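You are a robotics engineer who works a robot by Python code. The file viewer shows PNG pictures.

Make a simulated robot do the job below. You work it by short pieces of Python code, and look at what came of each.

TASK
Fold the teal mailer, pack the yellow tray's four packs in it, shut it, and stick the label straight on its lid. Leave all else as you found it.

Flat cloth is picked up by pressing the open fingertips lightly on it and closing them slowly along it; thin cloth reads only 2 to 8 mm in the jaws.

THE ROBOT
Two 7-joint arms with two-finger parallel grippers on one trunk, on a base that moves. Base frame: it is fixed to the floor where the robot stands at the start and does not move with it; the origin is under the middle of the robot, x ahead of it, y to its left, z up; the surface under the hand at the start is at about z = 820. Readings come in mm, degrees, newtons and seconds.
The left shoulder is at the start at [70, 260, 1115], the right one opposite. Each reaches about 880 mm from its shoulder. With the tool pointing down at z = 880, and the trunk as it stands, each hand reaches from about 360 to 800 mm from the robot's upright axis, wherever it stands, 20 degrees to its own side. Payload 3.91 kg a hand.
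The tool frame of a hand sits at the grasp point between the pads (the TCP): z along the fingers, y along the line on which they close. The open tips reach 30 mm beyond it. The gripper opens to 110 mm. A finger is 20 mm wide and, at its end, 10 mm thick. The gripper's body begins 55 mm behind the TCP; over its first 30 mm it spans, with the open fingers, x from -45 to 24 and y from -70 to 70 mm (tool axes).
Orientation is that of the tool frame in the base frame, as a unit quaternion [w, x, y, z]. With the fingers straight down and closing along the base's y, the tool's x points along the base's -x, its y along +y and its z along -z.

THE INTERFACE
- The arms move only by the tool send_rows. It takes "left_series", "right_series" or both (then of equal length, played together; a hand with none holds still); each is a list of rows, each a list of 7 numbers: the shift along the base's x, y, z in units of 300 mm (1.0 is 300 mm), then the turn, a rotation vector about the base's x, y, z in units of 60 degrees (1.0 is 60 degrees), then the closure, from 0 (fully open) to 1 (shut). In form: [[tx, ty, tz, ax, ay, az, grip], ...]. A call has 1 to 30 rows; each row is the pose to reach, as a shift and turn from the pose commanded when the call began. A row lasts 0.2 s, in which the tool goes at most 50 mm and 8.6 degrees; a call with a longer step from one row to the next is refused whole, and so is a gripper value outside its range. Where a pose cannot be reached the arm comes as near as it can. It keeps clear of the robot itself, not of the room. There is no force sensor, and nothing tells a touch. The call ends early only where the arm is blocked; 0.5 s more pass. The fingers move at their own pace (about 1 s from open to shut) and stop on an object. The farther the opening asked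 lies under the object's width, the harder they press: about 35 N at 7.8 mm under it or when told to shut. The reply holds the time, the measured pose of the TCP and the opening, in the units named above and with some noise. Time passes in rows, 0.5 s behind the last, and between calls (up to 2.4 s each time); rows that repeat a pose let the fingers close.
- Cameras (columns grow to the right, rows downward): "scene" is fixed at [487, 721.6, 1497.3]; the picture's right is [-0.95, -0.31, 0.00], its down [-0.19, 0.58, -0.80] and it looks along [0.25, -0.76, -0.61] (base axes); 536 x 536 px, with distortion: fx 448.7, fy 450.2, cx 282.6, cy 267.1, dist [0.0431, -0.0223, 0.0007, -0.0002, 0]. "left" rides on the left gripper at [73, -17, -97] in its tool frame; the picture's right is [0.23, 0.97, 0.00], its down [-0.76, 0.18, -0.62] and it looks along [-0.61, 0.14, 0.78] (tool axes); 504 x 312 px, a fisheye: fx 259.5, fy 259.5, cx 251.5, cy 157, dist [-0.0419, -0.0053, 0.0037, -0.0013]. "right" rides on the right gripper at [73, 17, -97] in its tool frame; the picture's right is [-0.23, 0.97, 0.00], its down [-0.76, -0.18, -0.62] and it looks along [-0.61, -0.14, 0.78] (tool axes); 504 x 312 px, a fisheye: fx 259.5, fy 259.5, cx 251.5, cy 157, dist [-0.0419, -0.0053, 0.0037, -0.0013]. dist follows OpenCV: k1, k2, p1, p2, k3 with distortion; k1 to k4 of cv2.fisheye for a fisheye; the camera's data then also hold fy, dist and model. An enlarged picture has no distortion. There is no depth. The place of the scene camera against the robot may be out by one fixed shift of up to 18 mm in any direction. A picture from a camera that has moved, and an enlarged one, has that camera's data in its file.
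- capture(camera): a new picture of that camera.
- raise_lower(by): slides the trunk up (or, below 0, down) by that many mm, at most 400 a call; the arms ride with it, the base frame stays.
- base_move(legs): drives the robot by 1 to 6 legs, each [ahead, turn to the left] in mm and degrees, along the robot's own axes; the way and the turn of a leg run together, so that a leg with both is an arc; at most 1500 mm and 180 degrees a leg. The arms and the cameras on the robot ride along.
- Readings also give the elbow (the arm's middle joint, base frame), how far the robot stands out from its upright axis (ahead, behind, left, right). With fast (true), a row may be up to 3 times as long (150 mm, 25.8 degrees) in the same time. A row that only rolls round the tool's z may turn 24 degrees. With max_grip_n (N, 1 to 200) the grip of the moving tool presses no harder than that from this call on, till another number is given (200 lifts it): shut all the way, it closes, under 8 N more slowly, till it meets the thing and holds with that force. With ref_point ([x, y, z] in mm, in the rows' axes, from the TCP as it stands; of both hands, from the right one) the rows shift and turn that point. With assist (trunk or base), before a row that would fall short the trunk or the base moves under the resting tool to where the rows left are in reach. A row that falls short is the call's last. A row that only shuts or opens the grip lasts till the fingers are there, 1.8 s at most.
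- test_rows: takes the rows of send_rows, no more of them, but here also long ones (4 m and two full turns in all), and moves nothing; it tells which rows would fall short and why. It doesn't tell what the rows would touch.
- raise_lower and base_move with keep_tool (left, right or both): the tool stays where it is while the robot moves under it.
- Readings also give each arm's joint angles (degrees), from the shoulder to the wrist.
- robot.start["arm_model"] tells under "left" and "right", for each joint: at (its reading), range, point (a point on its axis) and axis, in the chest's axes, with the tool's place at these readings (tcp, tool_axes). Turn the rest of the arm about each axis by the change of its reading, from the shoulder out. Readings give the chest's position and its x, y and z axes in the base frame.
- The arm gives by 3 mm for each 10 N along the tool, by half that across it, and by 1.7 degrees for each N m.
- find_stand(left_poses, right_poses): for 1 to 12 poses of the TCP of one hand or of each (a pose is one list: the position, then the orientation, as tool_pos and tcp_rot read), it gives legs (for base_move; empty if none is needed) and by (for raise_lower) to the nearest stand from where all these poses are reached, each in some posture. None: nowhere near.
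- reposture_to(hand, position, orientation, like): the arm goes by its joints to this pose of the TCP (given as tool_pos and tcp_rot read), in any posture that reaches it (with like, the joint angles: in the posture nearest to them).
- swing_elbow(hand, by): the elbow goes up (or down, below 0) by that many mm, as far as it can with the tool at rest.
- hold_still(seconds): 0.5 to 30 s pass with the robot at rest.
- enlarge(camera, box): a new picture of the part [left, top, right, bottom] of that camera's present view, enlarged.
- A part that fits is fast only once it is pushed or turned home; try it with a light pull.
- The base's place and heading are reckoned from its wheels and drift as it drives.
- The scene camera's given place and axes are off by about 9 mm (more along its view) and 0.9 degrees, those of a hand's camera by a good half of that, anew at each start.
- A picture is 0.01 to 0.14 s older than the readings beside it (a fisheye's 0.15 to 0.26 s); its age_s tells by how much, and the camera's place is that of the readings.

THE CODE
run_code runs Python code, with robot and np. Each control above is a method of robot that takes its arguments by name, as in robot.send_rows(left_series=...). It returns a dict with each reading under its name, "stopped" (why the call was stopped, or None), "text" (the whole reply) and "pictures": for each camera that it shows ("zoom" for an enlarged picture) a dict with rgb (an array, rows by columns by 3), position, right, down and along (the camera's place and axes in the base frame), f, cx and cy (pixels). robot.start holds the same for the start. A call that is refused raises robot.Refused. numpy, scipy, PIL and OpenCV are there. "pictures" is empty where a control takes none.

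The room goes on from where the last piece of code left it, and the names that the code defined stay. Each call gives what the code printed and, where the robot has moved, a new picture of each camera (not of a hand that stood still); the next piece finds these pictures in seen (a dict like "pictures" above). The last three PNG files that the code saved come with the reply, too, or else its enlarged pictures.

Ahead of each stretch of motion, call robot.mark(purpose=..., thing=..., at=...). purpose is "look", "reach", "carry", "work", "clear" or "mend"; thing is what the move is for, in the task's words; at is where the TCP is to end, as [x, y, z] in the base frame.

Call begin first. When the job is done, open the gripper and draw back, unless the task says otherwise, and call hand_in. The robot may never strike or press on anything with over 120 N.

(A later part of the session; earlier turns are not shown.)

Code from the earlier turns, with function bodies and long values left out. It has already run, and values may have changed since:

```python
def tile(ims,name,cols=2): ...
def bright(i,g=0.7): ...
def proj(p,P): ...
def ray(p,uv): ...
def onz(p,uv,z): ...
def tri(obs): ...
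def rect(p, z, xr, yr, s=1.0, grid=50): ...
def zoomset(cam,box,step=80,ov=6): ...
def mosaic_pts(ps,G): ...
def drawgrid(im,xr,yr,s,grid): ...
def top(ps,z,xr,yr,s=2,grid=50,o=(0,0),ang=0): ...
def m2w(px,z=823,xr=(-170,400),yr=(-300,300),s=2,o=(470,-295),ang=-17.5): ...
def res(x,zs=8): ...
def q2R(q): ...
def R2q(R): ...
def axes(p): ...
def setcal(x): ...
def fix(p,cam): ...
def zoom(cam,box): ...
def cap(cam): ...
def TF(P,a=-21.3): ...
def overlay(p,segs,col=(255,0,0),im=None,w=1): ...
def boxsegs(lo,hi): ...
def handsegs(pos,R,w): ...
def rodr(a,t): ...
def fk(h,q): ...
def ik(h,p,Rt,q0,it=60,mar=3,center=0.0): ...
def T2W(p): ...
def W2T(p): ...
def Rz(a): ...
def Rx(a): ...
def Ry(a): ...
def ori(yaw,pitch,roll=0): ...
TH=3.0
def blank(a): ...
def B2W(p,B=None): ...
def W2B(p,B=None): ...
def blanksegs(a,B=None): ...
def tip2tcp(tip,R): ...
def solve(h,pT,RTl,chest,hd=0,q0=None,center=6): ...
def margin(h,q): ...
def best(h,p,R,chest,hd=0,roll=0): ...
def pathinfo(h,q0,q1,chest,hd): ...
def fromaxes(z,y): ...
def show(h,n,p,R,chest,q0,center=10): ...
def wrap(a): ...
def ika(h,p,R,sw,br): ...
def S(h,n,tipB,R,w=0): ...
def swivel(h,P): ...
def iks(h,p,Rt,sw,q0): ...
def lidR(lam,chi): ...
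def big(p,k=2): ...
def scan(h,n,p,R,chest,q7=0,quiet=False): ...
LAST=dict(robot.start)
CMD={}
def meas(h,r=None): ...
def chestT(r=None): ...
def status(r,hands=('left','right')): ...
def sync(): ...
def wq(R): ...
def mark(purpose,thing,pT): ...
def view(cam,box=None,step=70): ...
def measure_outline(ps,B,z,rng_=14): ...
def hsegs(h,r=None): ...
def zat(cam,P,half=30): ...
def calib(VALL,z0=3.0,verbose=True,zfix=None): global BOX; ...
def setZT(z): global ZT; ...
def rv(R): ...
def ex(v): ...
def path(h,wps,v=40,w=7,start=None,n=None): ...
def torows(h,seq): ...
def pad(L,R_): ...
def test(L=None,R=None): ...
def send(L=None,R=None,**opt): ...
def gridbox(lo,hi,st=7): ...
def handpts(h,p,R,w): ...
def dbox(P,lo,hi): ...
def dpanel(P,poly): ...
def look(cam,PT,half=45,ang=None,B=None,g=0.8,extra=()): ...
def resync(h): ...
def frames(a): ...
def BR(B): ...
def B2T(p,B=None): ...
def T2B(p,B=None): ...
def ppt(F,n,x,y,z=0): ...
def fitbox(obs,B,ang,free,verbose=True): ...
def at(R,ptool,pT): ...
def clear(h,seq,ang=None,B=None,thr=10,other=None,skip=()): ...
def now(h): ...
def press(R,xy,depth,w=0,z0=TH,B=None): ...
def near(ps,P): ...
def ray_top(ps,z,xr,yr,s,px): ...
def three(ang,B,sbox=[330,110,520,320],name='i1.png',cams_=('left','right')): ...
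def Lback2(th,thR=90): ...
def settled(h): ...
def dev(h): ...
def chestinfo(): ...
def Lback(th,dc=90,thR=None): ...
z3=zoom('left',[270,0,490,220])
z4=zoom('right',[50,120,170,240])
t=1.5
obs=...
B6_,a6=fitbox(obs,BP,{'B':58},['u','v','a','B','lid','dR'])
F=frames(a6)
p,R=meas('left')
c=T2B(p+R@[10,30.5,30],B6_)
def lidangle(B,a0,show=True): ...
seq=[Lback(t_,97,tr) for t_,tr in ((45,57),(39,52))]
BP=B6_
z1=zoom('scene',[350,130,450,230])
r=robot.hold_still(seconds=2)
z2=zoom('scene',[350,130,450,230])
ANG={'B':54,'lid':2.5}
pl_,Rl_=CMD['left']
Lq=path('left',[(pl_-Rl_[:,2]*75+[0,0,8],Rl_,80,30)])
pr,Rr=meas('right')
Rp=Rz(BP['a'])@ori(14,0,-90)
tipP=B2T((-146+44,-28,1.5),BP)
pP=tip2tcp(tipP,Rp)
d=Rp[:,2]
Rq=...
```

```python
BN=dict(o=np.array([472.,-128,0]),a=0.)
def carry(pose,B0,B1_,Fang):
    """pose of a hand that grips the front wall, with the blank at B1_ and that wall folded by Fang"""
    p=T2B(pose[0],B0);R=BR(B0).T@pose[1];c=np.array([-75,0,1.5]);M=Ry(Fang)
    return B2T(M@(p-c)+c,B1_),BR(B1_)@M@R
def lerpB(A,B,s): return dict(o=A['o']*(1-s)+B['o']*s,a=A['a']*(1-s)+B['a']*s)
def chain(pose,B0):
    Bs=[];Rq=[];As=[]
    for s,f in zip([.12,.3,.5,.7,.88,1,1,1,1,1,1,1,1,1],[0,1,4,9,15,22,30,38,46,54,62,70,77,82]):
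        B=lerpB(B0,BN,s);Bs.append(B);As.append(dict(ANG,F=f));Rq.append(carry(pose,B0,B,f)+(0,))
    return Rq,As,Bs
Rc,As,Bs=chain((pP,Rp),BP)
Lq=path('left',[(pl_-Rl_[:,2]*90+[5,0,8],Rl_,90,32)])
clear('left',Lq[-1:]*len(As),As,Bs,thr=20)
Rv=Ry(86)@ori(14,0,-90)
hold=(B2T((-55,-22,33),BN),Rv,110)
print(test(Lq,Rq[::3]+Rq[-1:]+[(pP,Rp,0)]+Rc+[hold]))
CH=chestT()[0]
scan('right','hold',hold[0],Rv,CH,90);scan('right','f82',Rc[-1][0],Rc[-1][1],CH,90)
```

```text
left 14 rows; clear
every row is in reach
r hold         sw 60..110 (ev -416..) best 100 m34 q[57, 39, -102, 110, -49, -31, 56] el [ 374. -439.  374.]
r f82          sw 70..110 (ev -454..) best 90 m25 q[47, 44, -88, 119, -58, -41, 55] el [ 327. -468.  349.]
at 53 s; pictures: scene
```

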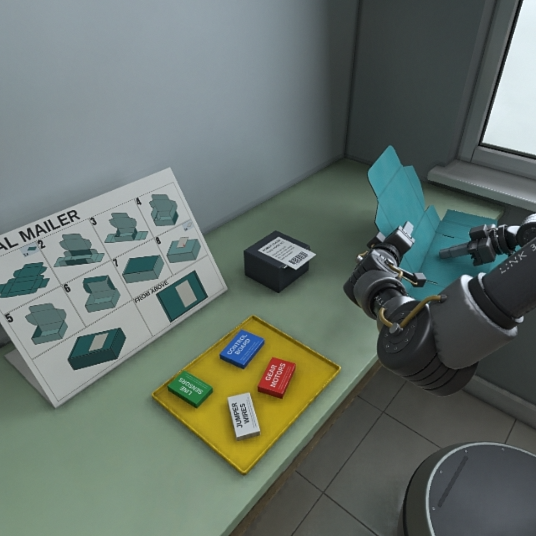

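```python
mark('mend','teal mailer',pP)
send(Lq,Rq);print(chestinfo())
V=three(ANG,BP,sbox=[350,130,536,350],cams_=('left','right'))
```

```text
t 57.9 stopped None chest [ 45.2  32.4 549.6] -0.6
 l tcp [514.  102.7 124.1] w 89.5 el [257. 493. 257.] q [23, 36, -55, 93, -23, 16, 87] dev [-1.9  0.9 -1.6] [ 0.2 -0.1  0.3]
 r tcp [ 251.2 -232.5   -6.6] w 43.9 el [ -92. -336.  252.] q [-39, 18, -6, 82, -16, 50, -92] dev [-0.1 -1.6 -8.1] [-0.3  0.4 -1.7]
(array([ 45.2,  32.4, 549.6]), array([   0.,    0., 1000.]), [56.6, 17.2, -22.5])
at 58 s; pictures: scene, right, left, i1.png
```

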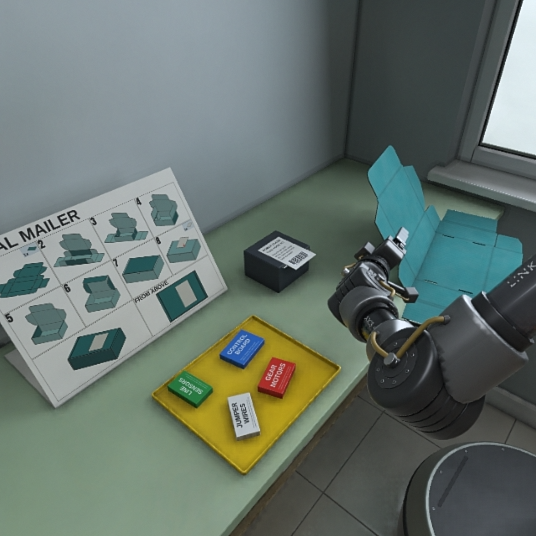

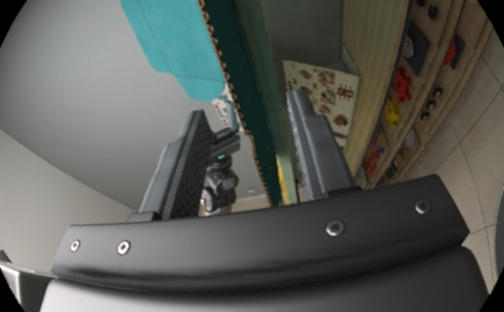

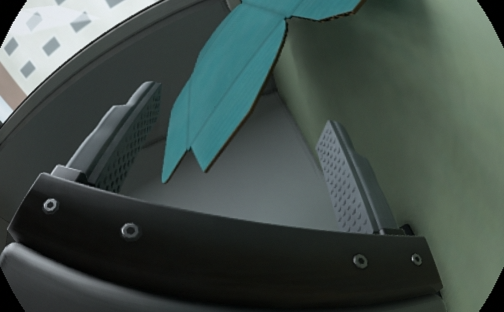

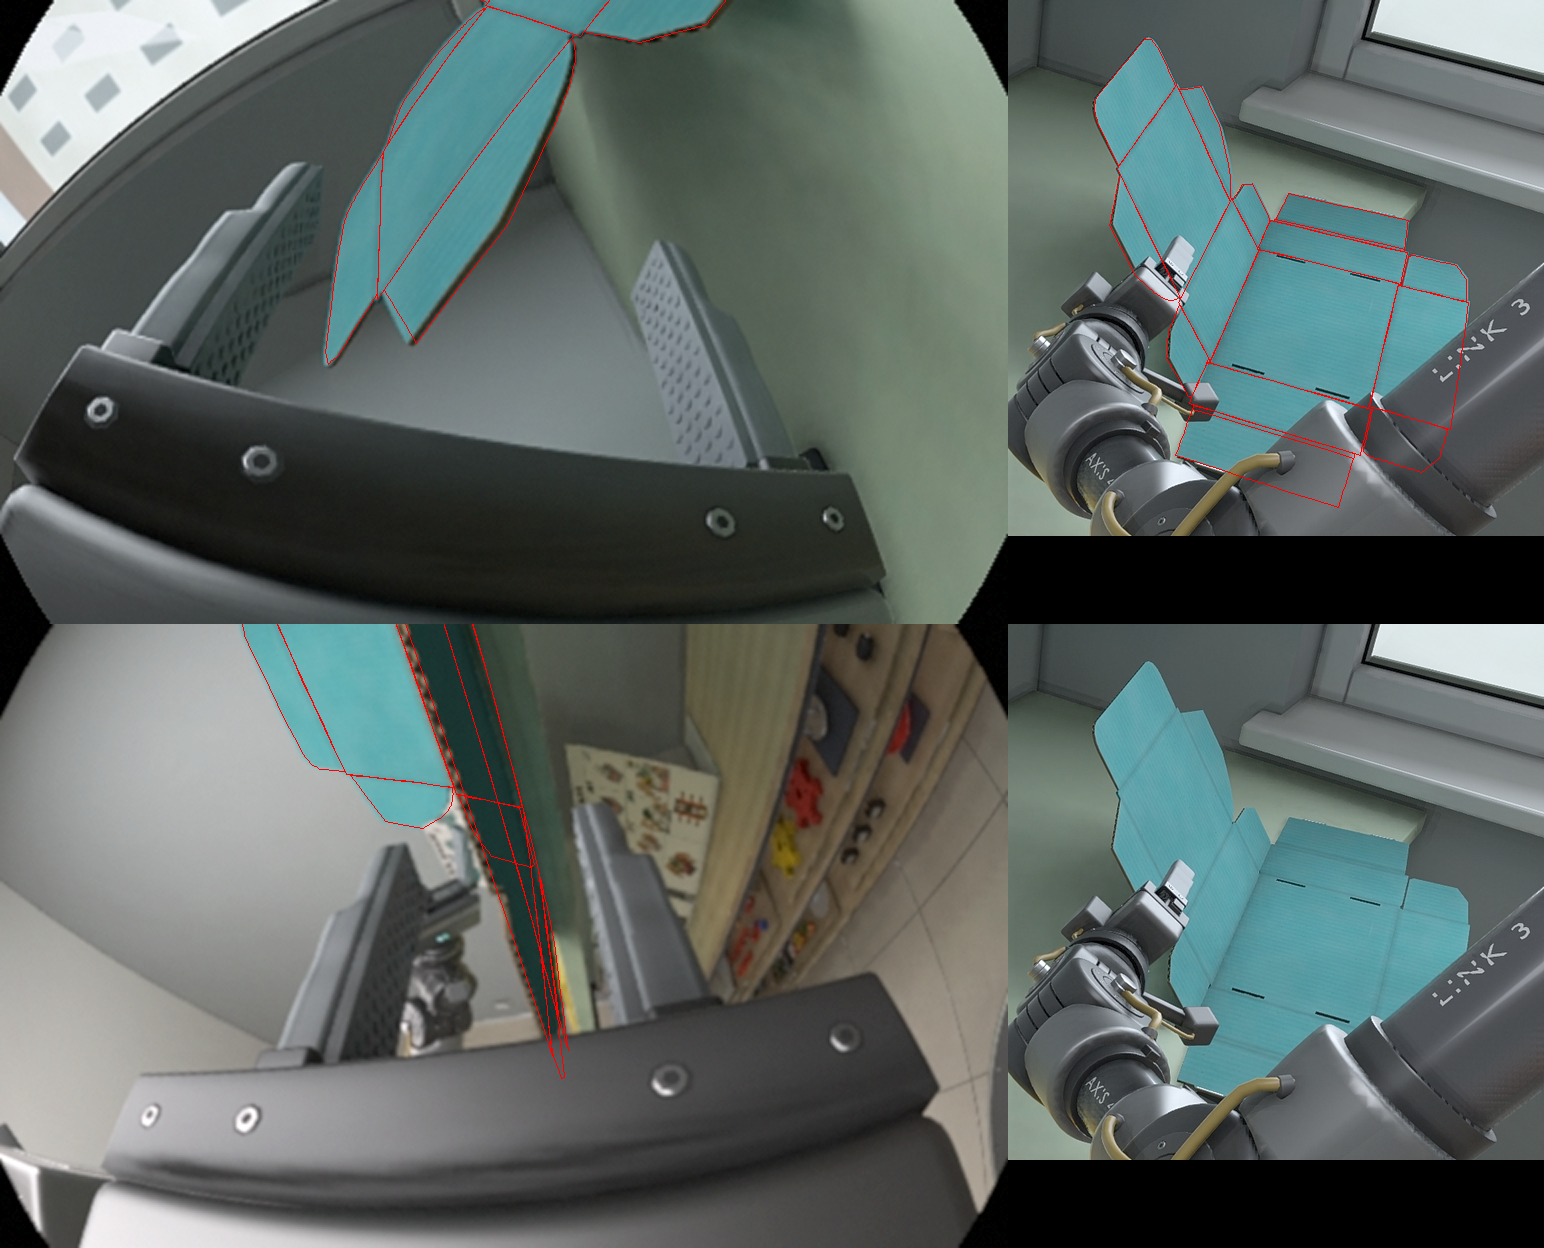

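```python
resync('right');resync('left')
mark('mend','teal mailer',pP)
send(R=path('right',[(pP-d*40,Rp,40,25),(pP,Rp,24,22)])+[(pP,Rp,0)])
g=meas('right');CMD['right']=g
Rc,As,Bs=chain(g,BP)
print(test(R=Rc))
if 1<LAST['right_width']<4.5:
    mark('work','teal mailer',Rc[-1][0]);send(R=Rc);BP=BN;ANG['F']=82
    V=three(ANG,BP,sbox=[330,130,516,350],cams_=('left','right'))
```

```text
t 59.6 stopped None chest [ 45.3  32.4 549.6] -0.6
 r tcp [ 305.4 -201.6    2.8] w 2.4 el [ -67. -328.  232.] q [-34, 17, -8, 85, -16, 43, -92] dev [-1.1  0.9  1.3] [ 0.  -0.1 -0. ]
every row is in reach
t 63.2 stopped None chest [ 44.9  32.4 549.9] -0.6
 r tcp [ 392.5 -160.8   58.6] w 2.5 el [ 259. -434.  266.] q [24, 37, -50, 118, -83, -47, 51] dev [2.2 1.3 0.5] [-0.3 -0.5  0.2]
at 63 s; pictures: scene, right, i1.png
```

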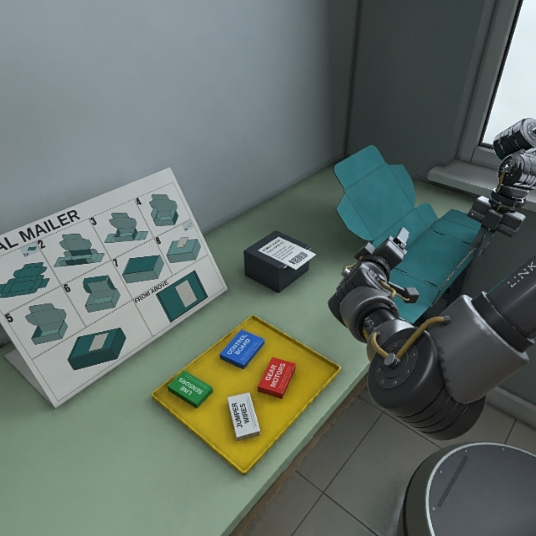

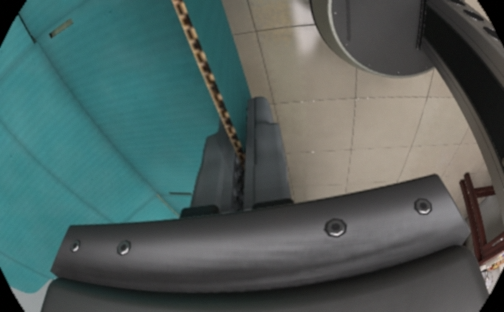

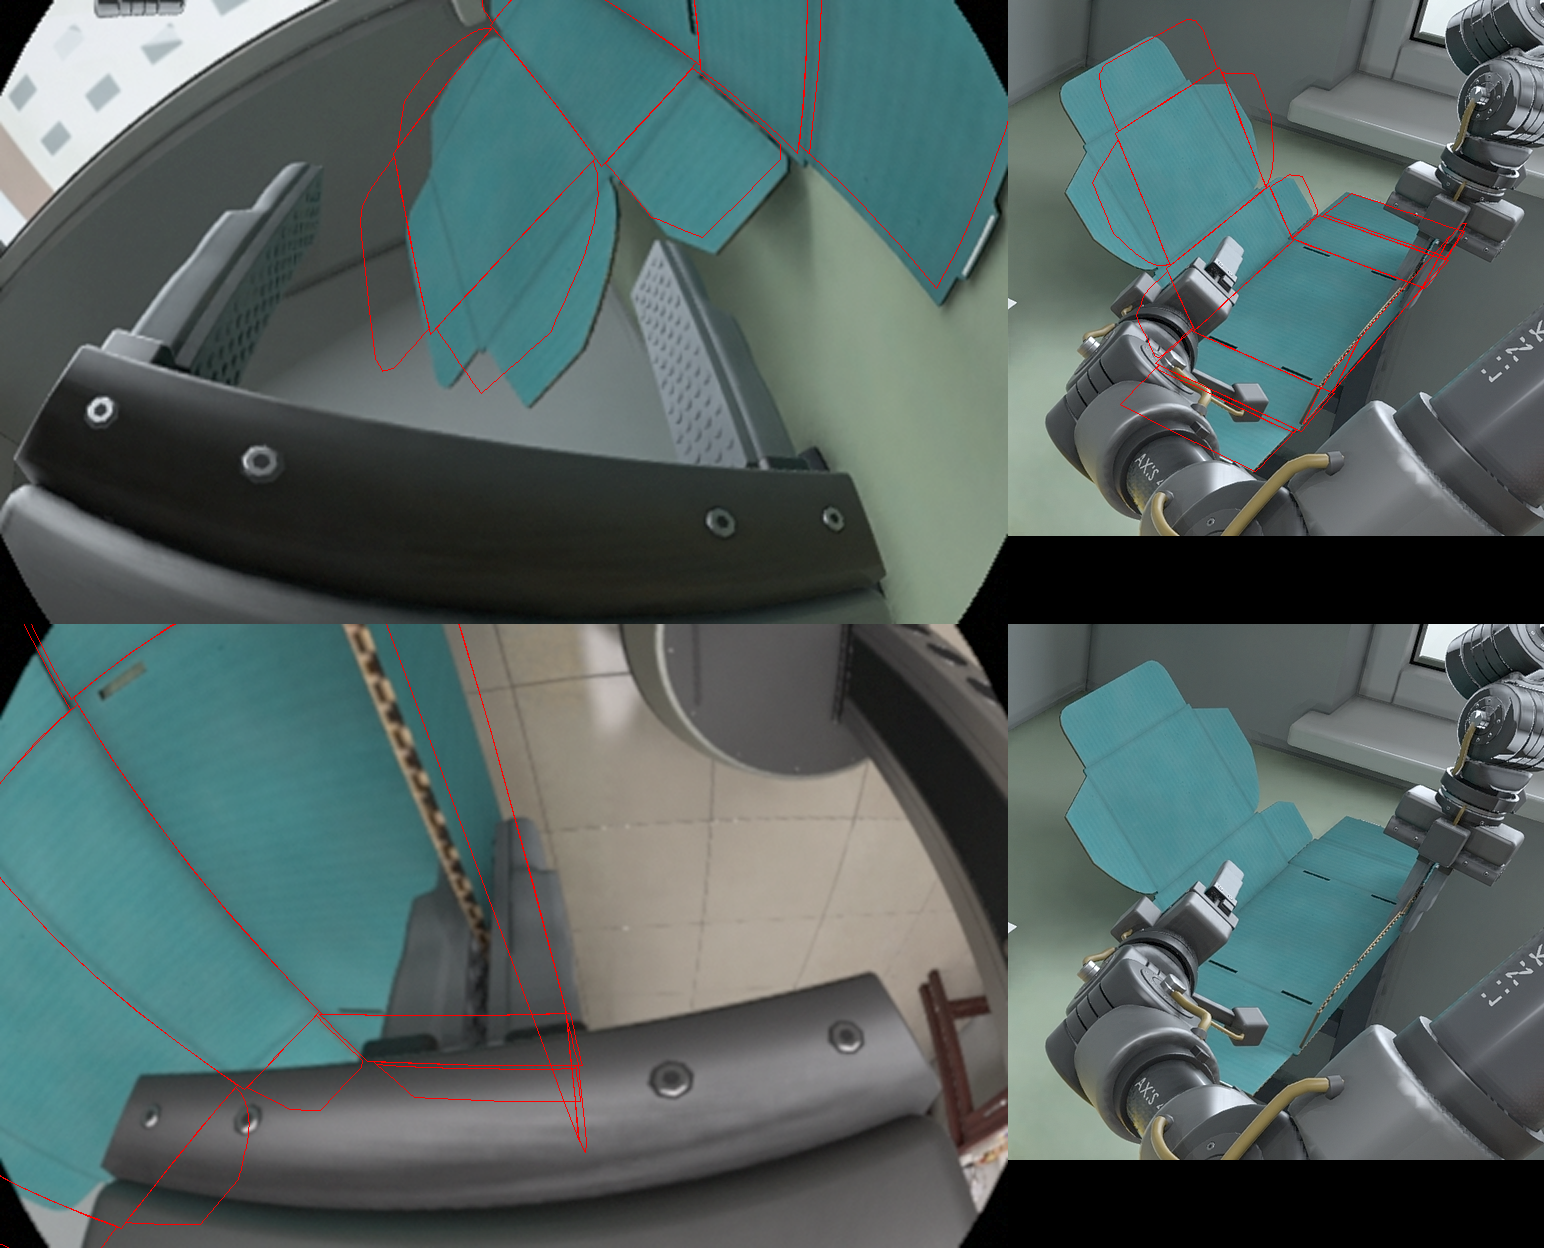

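```python
z1=zoom('scene',[335,135,435,235]);z2=zoom('scene',[390,200,510,320]);z3=zoom('left',[280,0,504,200])
tile([overlay(z,blanksegs({'B':46,'lid':2.5,'F':84},BP),im=bright(z['rgb'])) for z in (z1,z2,z3)],'i1.png',3)
```

```text
at 63 s; pictures: i1.png
```

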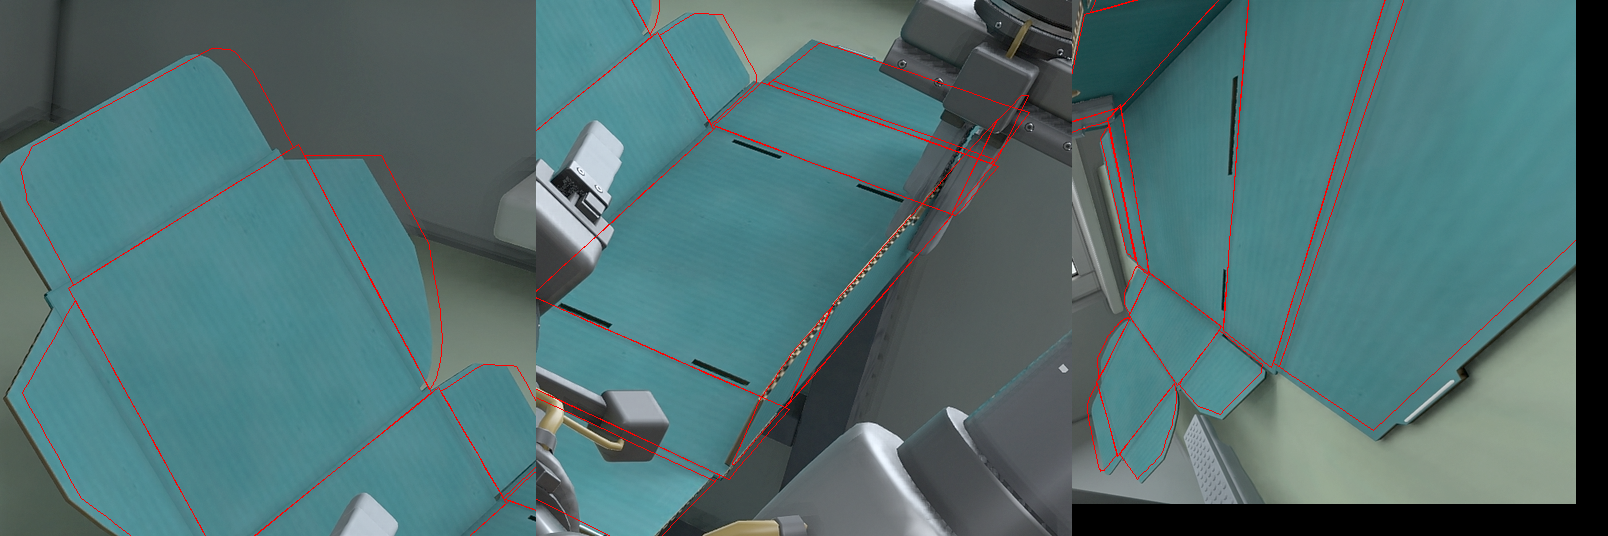

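```python
t=1.5
obs=[(z1,'lid',(292.5,-106.5,t),(277,150)),(z1,'dR',(264,-168.5,t),(363,159)),(z1,'lid',(292.5,106.5,t),(49,295)),(z1,'dL',(264,168.5,t),(8,396)),(z1,'eBR',(128,-186,t),(510,367)),
(z2,'floor',(40,-111.3,t),(757-536,149)),(z2,'floor',(-40,-111.3,t),(880-536,193)),(z2,'floor',(40,111.3,t),(585-536,316)),(z2,'floor',(-40,111.3,t),(720-536,372)),(z2,'IR',(69.5,-264.3,t),(811-536,40)),
(z3,'IL',(69.5,264.3,t),(1377-1072,438)),(z3,'eBL',(128,186,t),(1222-1072,418)),(z3,'floor',(-40,111.3,t),(1233-1072,126))]
BP,ANG=fitbox(obs,BP,dict(ANG,B=45),['u','v','a','B','lid','dL'])
def Rhold(xpad,w,depth,y=0,pitch=88,tilt=13):
    """right hand astride the front wall; xpad: x of the inner pad's tip"""
    R=BR(BP)@Ry(pitch)@ori(tilt,0,-90)
    s=np.sign((BR(BP).T@R[:,1])[0]);C=np.array([[x,s*yy,30] for x in (-10,10) for yy in (w/2,w/2+10)])@R.T
    ref=R@[0,s*w/2,30];p=B2T((xpad,y,0),BP)-ref;p[2]=TH-depth-C[:,2].min()
    return p,R,w
resync('right')
h0=Rhold(-3,110,-16,y=-8,pitch=86);h1=Rhold(-2,110,7)
Rq=path('right',[(CMD['right'][0]+[6,2,-2],CMD['right'][1],45),h0+(20,),h1+(9,)])
clear('right',Rq[2:],dict(ANG,F=66),BP,thr=8,other=now('left'));print(test(R=Rq))
mark('work','teal mailer',h1[0])
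send(R=Rq);print(chestinfo())
V=three(dict(ANG,F=66),BP,sbox=[330,130,516,350],cams_=('left','right'))
```

```text
{'u': 475.4, 'v': -124.6, 'a': 0.4, 'B': 46.8, 'lid': -1.6, 'dL': 1.7} res [0.4 0.3 0.3 0.6 1.6 0.6 1.9 0.7 1.  0.1 0.5 0.8 0.8]
right 6 rows; {'f+:F': (2.0, 0), 'f-:table': (-4.0, 5), 'f-:floor': (-1.4, 5), 'rail:F': (4.3, 5)}
every row is in reach
t 65.4 stopped None chest [ 44.8  34.3 547.7] -0.6
 r tcp [ 416.4 -132.3   30.5] w 109.4 el [ 316. -416.  289.] q [36, 34, -68, 106, -73, -39, 51] dev [-1.1 -0.6  4.9] [ 0.2 -0.8 -0.4]
(array([ 44.8,  34.3, 547.7]), array([  -1.2,    0.2, 1000. ]), [56.5, 17.2, -22.5])
at 65 s; pictures: scene, right, i1.png
```

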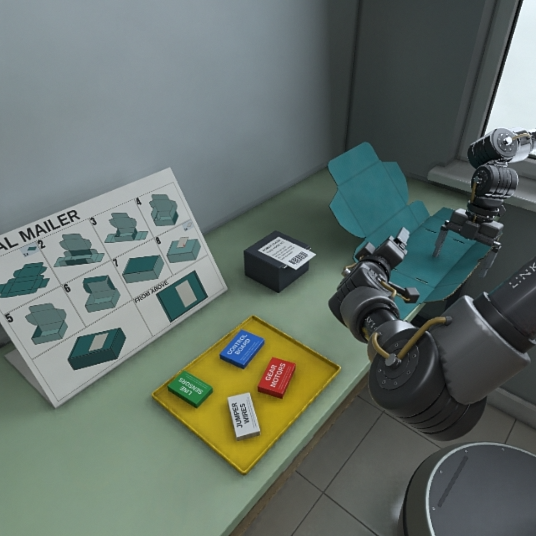

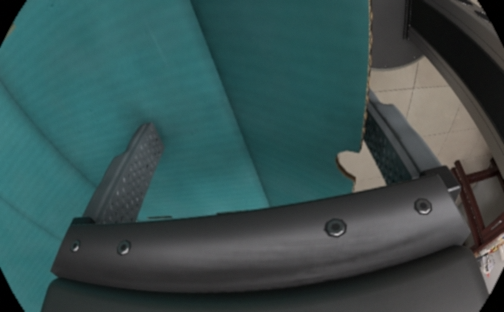

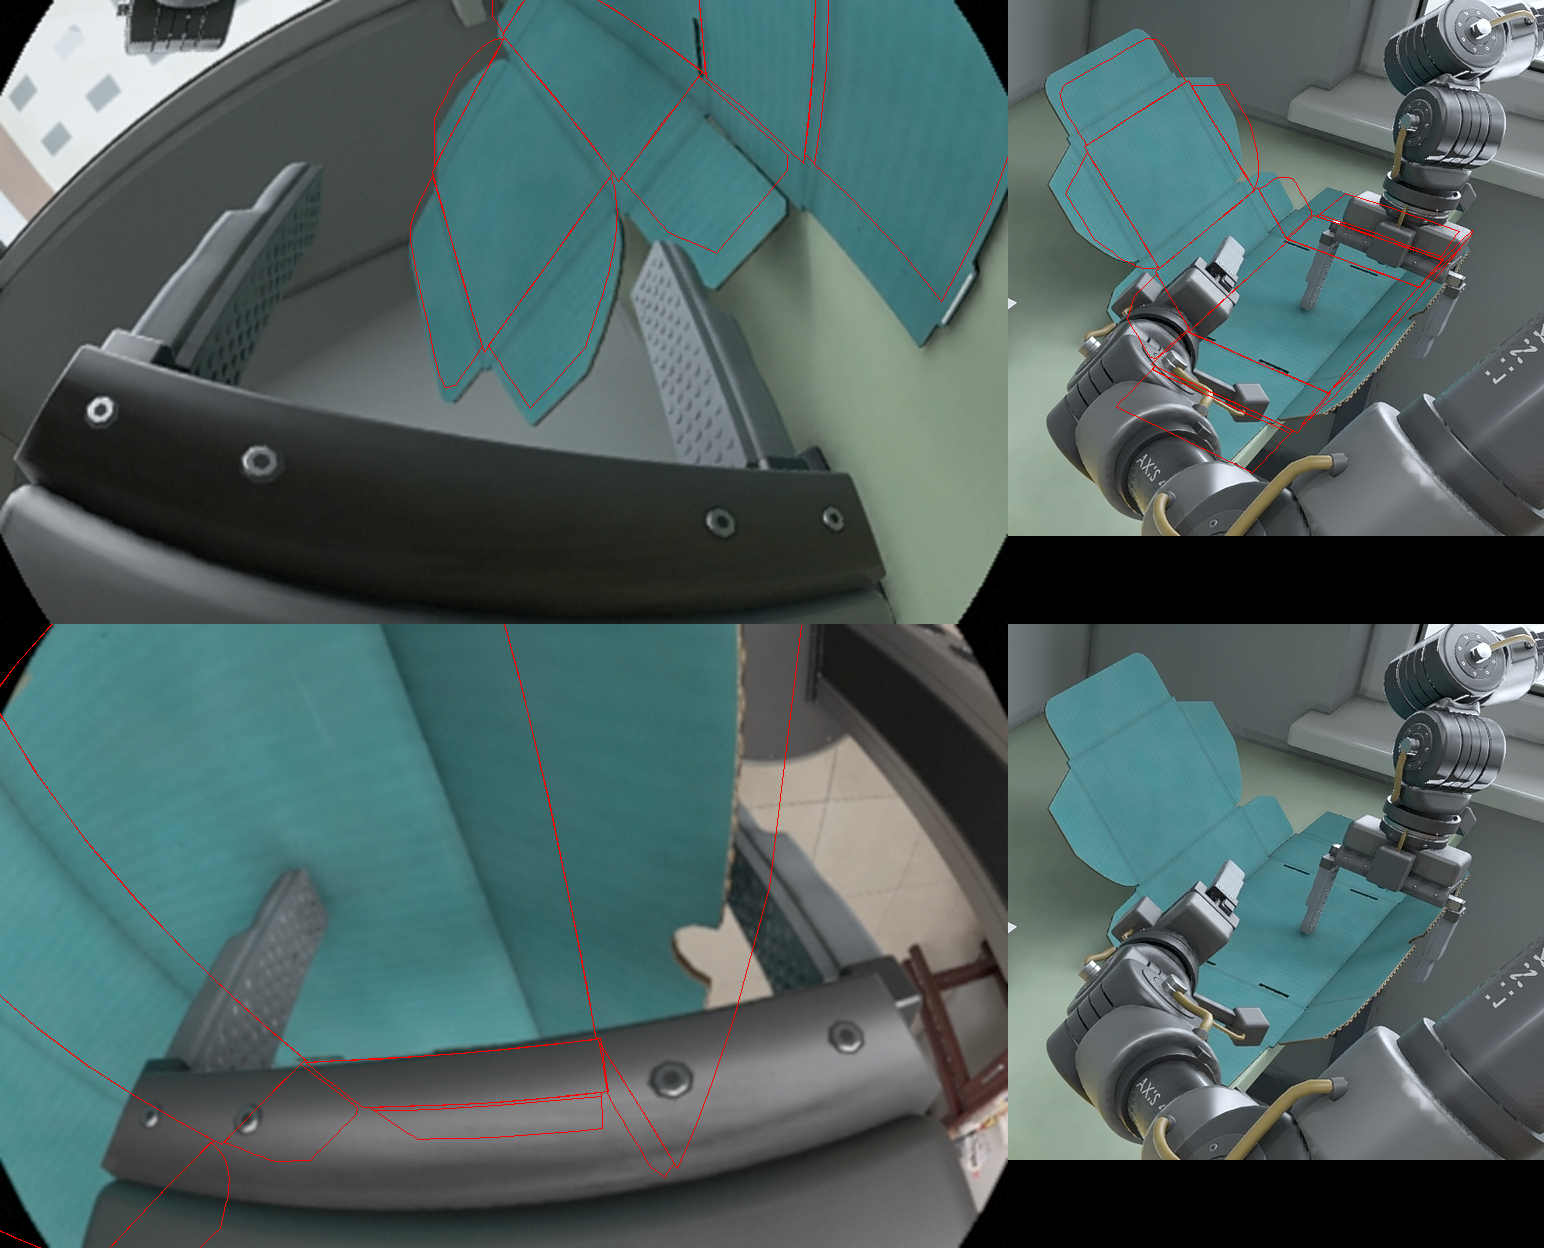

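```python
z1=zoom('scene',[330,135,430,235]);z2=zoom('scene',[390,200,510,320]);z3=zoom('left',[280,0,504,200]);z4=zoom('right',[290,90,430,230])
tile([bright(z['rgb']) for z in (z1,z2,z3,z4)],'i1.png',2)
```

```text
at 65 s; pictures: i1.png
```

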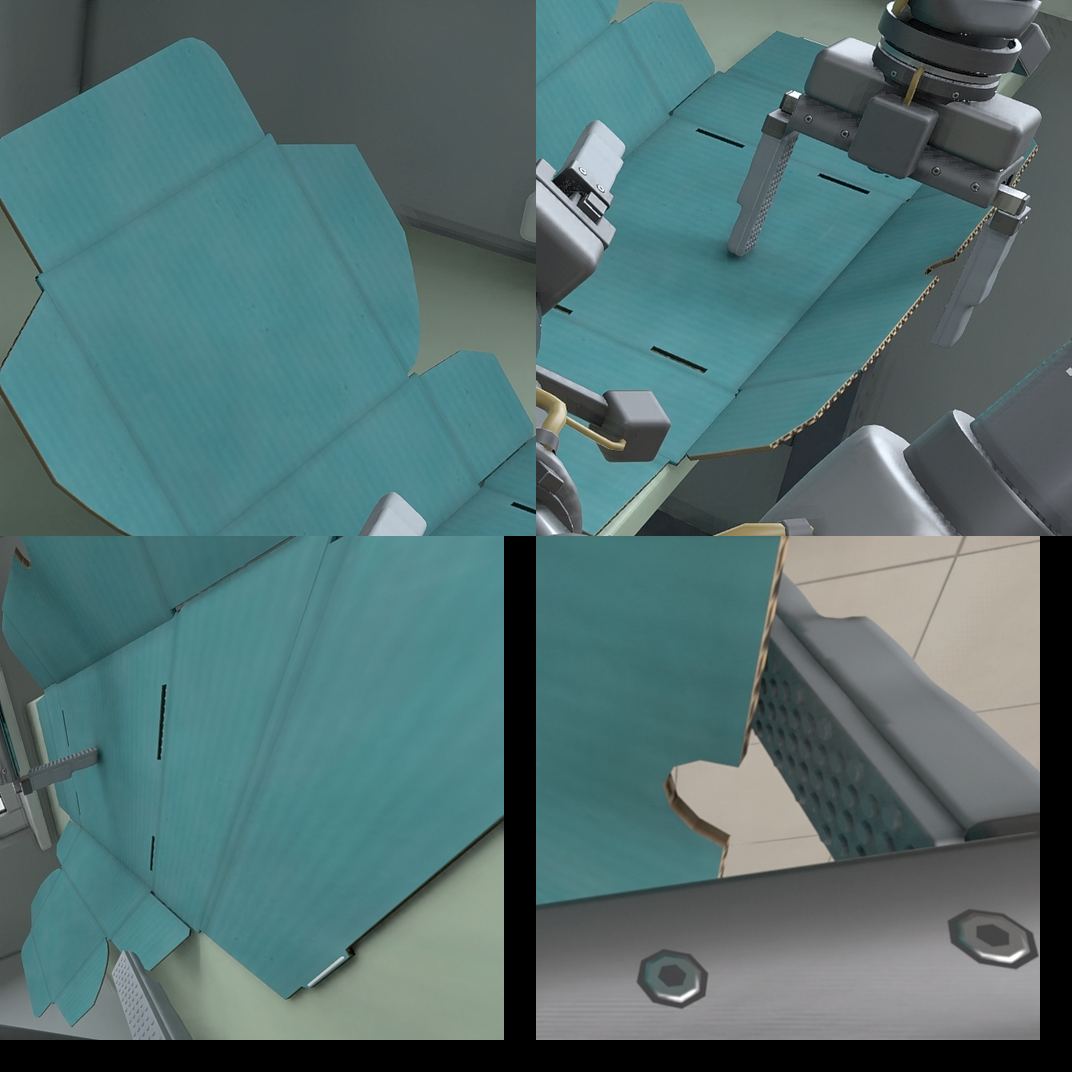

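```python
t=1.5
obs=[(z1,'lid',(292.5,-106.5,t),(270,135)),(z1,'dR',(264,-168.5,t),(356,145)),(z1,'lid',(292.5,106.5,t),(41,278)),(z1,'dL',(210,168.5,t),(54,478)),(z1,'eBR',(128,-186,t),(494,353)),
(z2,'floor',(40,-111.3,t),(720-536,138)),(z2,'floor',(-40,-111.3,t),(844-536,184)),(z2,'floor',(-40,111.3,t),(679-536,360)),(z2,'IR',(69.5,-264.3,t),(778-536,31)),(z2,'eFL',(-128,186,t),(771-536,445)),(z2,'eFL',(-140.5,160,t),(808-536,419)),(z2,'F',(-146,10,t),(936-536,277)),
(z3,'IL',(69.5,264.3,t),(286,997-536)),(z3,'eBL',(128,186,t),(150,969-536)),(z3,'floor',(-40,111.3,t),(162,722-536)),(z3,'F',(-136,0,t),(24,556-536)),(z4,'F',(-146,-10,t),(741-536,764-536)),(z4,'F',(-146,10,t),(724-536,843-536))]
BP,ANG=fitbox(obs,BP,dict(ANG,F=55),['u','v','a','B','lid','dL','F'])
p,R=meas('right')
for s in (-1,1):print([T2B(p+R@[0,s*55,z],BP).round(1) for z in (30,-30)])
print(ppt(frames(ANG),'F',-146,0,-1.5))
```

```text
{'u': 498.1, 'v': -121.9, 'a': 0.4, 'B': 47.2, 'lid': 0.1, 'dL': -0.3, 'F': 36.1} res [0.7 0.4 0.3 2.9 0.2 0.2 0.3 0.7 0.5 0.8 3.4 1.5 1.9 1.9 1.8 4.  2.8 2.2]
[array([-25.4,  -3.5,   4. ]), array([-28.3, -17.1,  62.3])]
[array([-135.2,   -2.6,   -1.4]), array([-138.2,  -16.3,   56.9])]
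[-133.25    0.     42.12]
at 65 s; pictures: none, as the robot has not moved
```

```python
pm,Rm=meas('right');pc,Rc_=CMD['right']
Rt=BR(BP).T@Rc_;sR=np.sign(Rt[0,1]);print(sR)
def Rroll(w,dpitch,shift=(0,0,0),base=None):
    """turn about the planted fingertip and close with that finger at rest"""
    p0,R0_,w0=base
    R=BR(BP)@Ry(dpitch)@BR(BP).T@R0_
    def low(R,w): C=np.array([[x,sR*yy,30] for x in (-10,10) for yy in (w/2,w/2+10)])@R.T;return C[:,2].min()
    ref0=p0+R0_@[0,sR*w0/2,30];p=ref0-R@[0,sR*w/2,30];p[2]=p0[2]+low(R0_,w0)-low(R,w)
    return p+np.array(shift,float),R,w
base=(pc,Rc_,110)
Rq=[Rroll(110,0,(d_,0,0),base) for d_ in (-4,-12,-21,-26)]+[Rroll(w,dp,(-26,0,0),base) for w,dp in ((110,1),(104.5,3),(99,6.5),(92,8.5))]
Rq=[(p,R,Rq[min(i+1,len(Rq)-1)][2]*.5+w*.5 if i>3 else w) for i,(p,R,w) in enumerate(Rq)]
print([q[2] for q in Rq],test(R=Rq))
mark('mend','teal mailer',Rq[-1][0])
send(R=Rq);print(chestinfo())
BP=dict(BP,o=BP['o']+[-26,0,0]);ANG['F']=60
V=three(ANG,BP,sbox=[330,130,516,350],cams_=('left','right'))
```

```text
-1.0
[110, 110, 110, 110, 107.25, 101.75, 95.5, 92.0] every row is in reach
t 67.3 stopped None chest [ 44.   35.  548.7] -0.6
 r tcp [ 401.2 -131.7   37.1] w 90.8 el [ 351. -411.  319.] q [45, 33, -78, 104, -74, -28, 59] dev [-3.9 -0.   3.4] [ 0.2 -0.8 -0.7]
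(array([ 44. ,  35. , 548.7]), array([  -2.1,    0.2, 1000. ]), [56.4, 17.3, -22.5])
at 67 s; pictures: scene, right, i1.png
```

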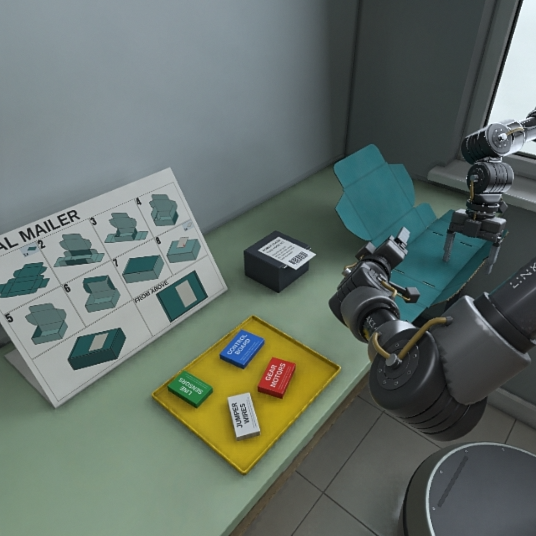

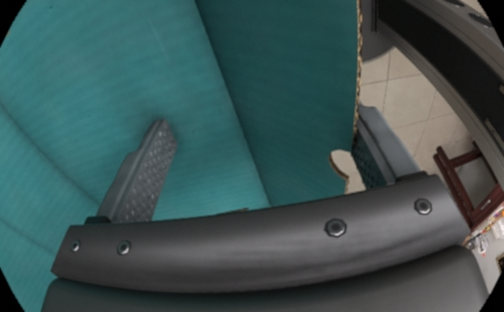

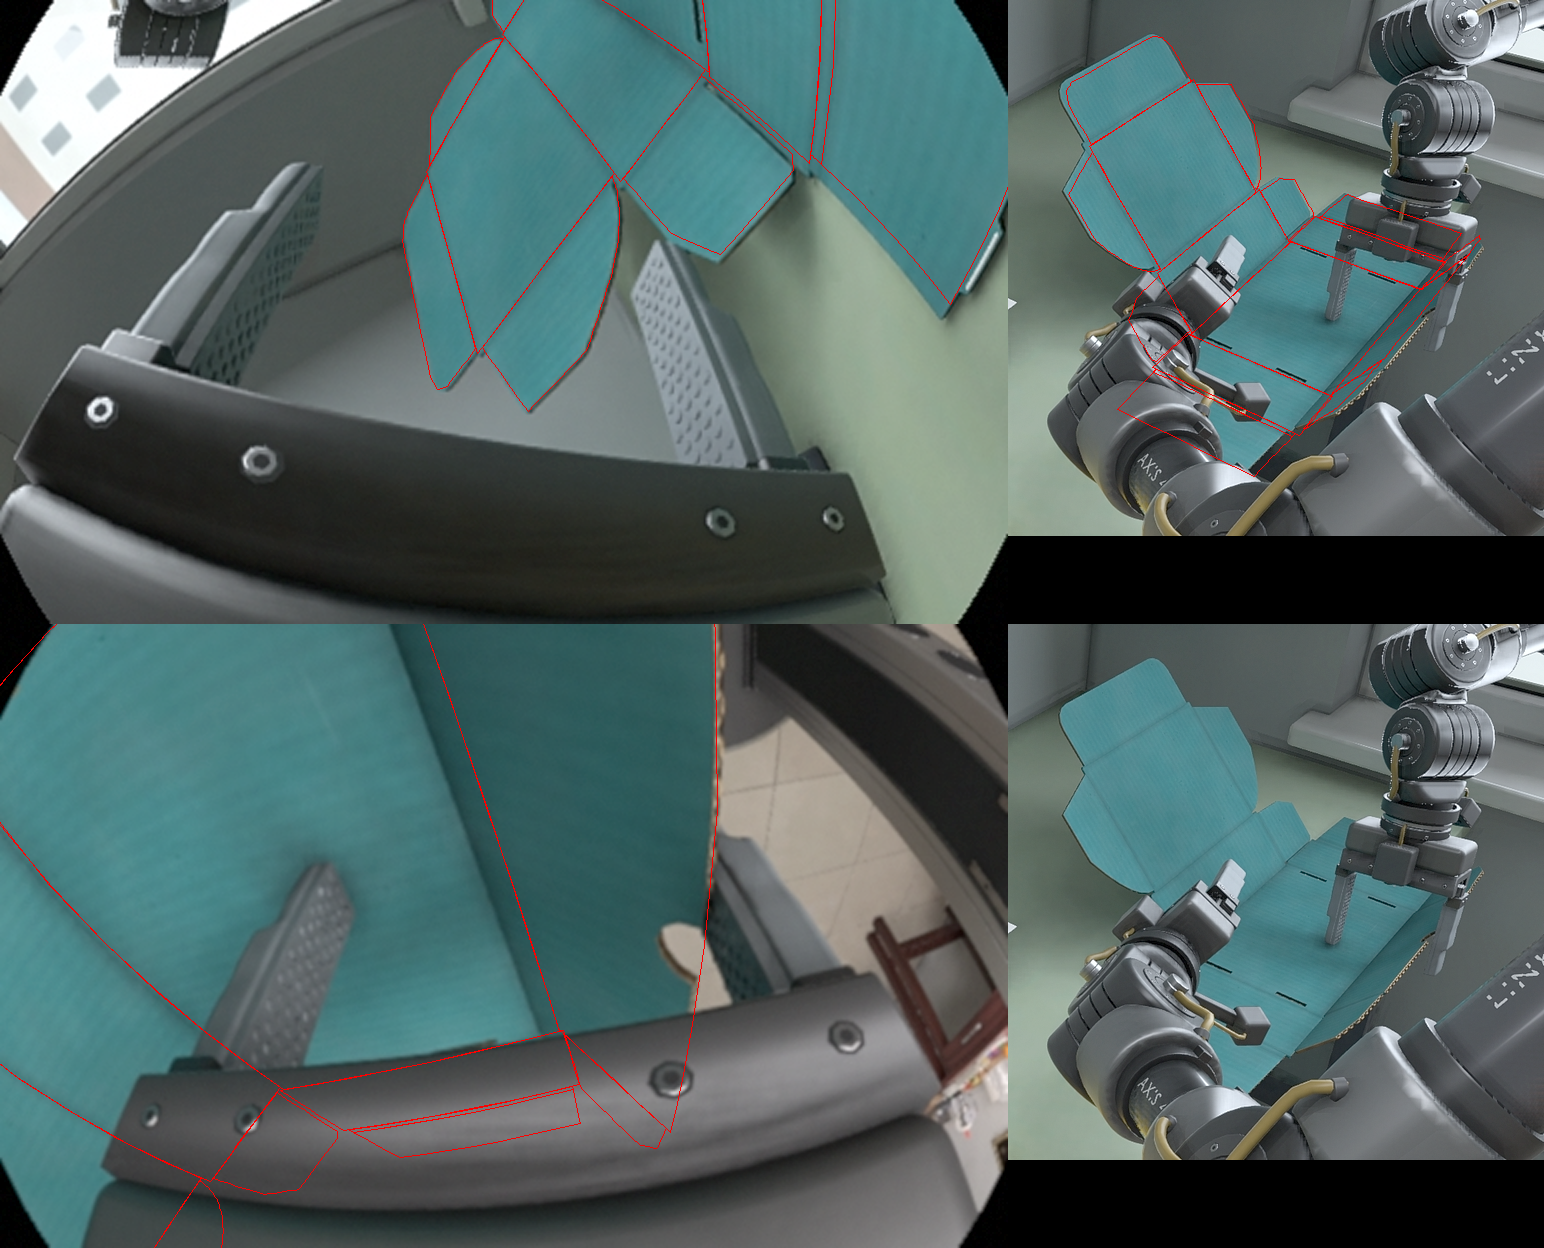

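```python
z1=zoom('scene',[335,135,435,235]);z2=zoom('scene',[395,205,515,325]);z3=zoom('left',[280,0,504,200]);z4=zoom('right',[290,90,430,230])
BP=dict(BP,o=BP['o']+[4,0,0]);ANG['F']=52
tile([overlay(z,blanksegs(ANG,BP),im=bright(z['rgb'])) for z in (z1,z2,z3,z4)],'i1.png',2)
```

```text
at 67 s; pictures: i1.png
```

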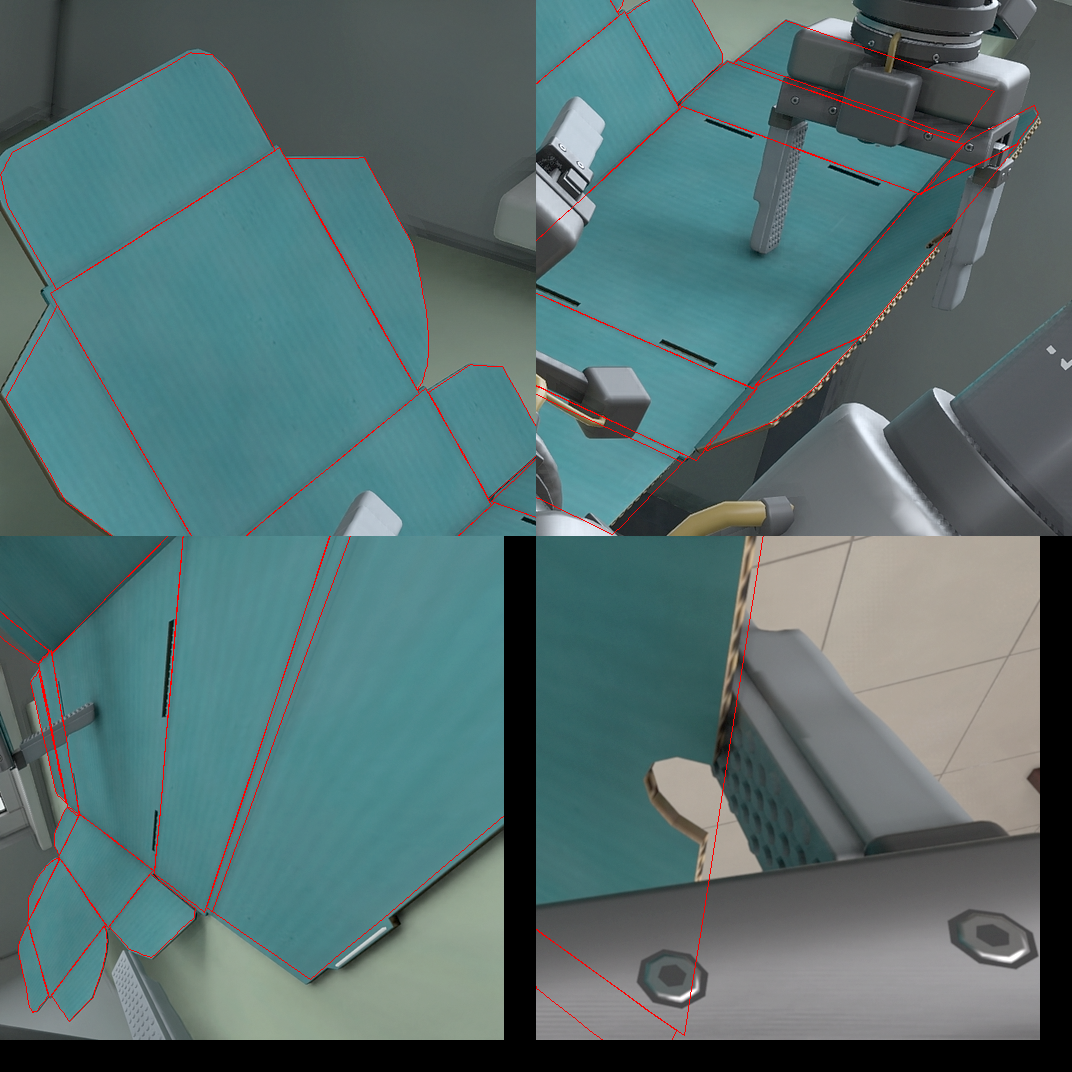

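```python
ANG['F']=53;resync('left')
def fpt(ang,n,x,y,z,B=None): return B2T(ppt(frames(ang),n,x,y,z),B or BP)
def Lear_back(al,s=48,r=38,off=0):
    R=BR(BP)@ori(-88,np.interp(al,[0,90],[12,10]),-62);w=110
    c=fpt(dict(ANG,eBL=al),'eBL',75+r,114.3+s,-1.5-off)
    return at(R,(10,w/2,30),c),R,w
als=[5,18,32,46,60,74,88];sw=[Lear_back(a) for a in als]
e0=Lear_back(0,off=7);d=e0[1][:,2]*[1,1,0]
Lq=path('left',[(e0[0]-d*42,e0[1],110,35),(e0[0],e0[1],110,22)])
clear('left',Lq,ANG,BP,thr=12,other=[meas('right')+(91,)])
clear('left',sw,[dict(ANG,eBL=a) for a in als],BP,thr=12,other=[meas('right')+(91,)])
back=[Lear_back(a) for a in (76,62)];e1=back[-1]
back+=[(e1[0]-d*18+[0,0,-3],e1[1],110),(e1[0]-d*45+[-3,0,0],e1[1],110)]
clear('left',back[-1:],dict(ANG,eBL=40),BP,thr=12)
print(test(Lq+sw+back))
mark('work','teal mailer',sw[-1][0])
send(Lq+sw+back)
V=three(dict(ANG,eBL=55),BP,sbox=[330,130,516,350],cams_=('left','right'))
```

```text
left 5 rows; {'f+:eBL': (3.3, 4)}
left 7 rows; {'f+:eBL': (-1.4, 0)}
left 1 rows; {'f+:eBL': (11.5, 0)}
every row is in reach
t 71.0 stopped None chest [ 45.   34.9 550.1] -0.6
 l tcp [525.6  79.4 113.8] w 110.1 el [323. 453. 274.] q [34, 30, -62, 78, -35, 30, 87] dev [ 3.  -0.3 -1.8] [-0.3  0.3 -0.2]
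at 71 s; pictures: scene, left, i1.png
```

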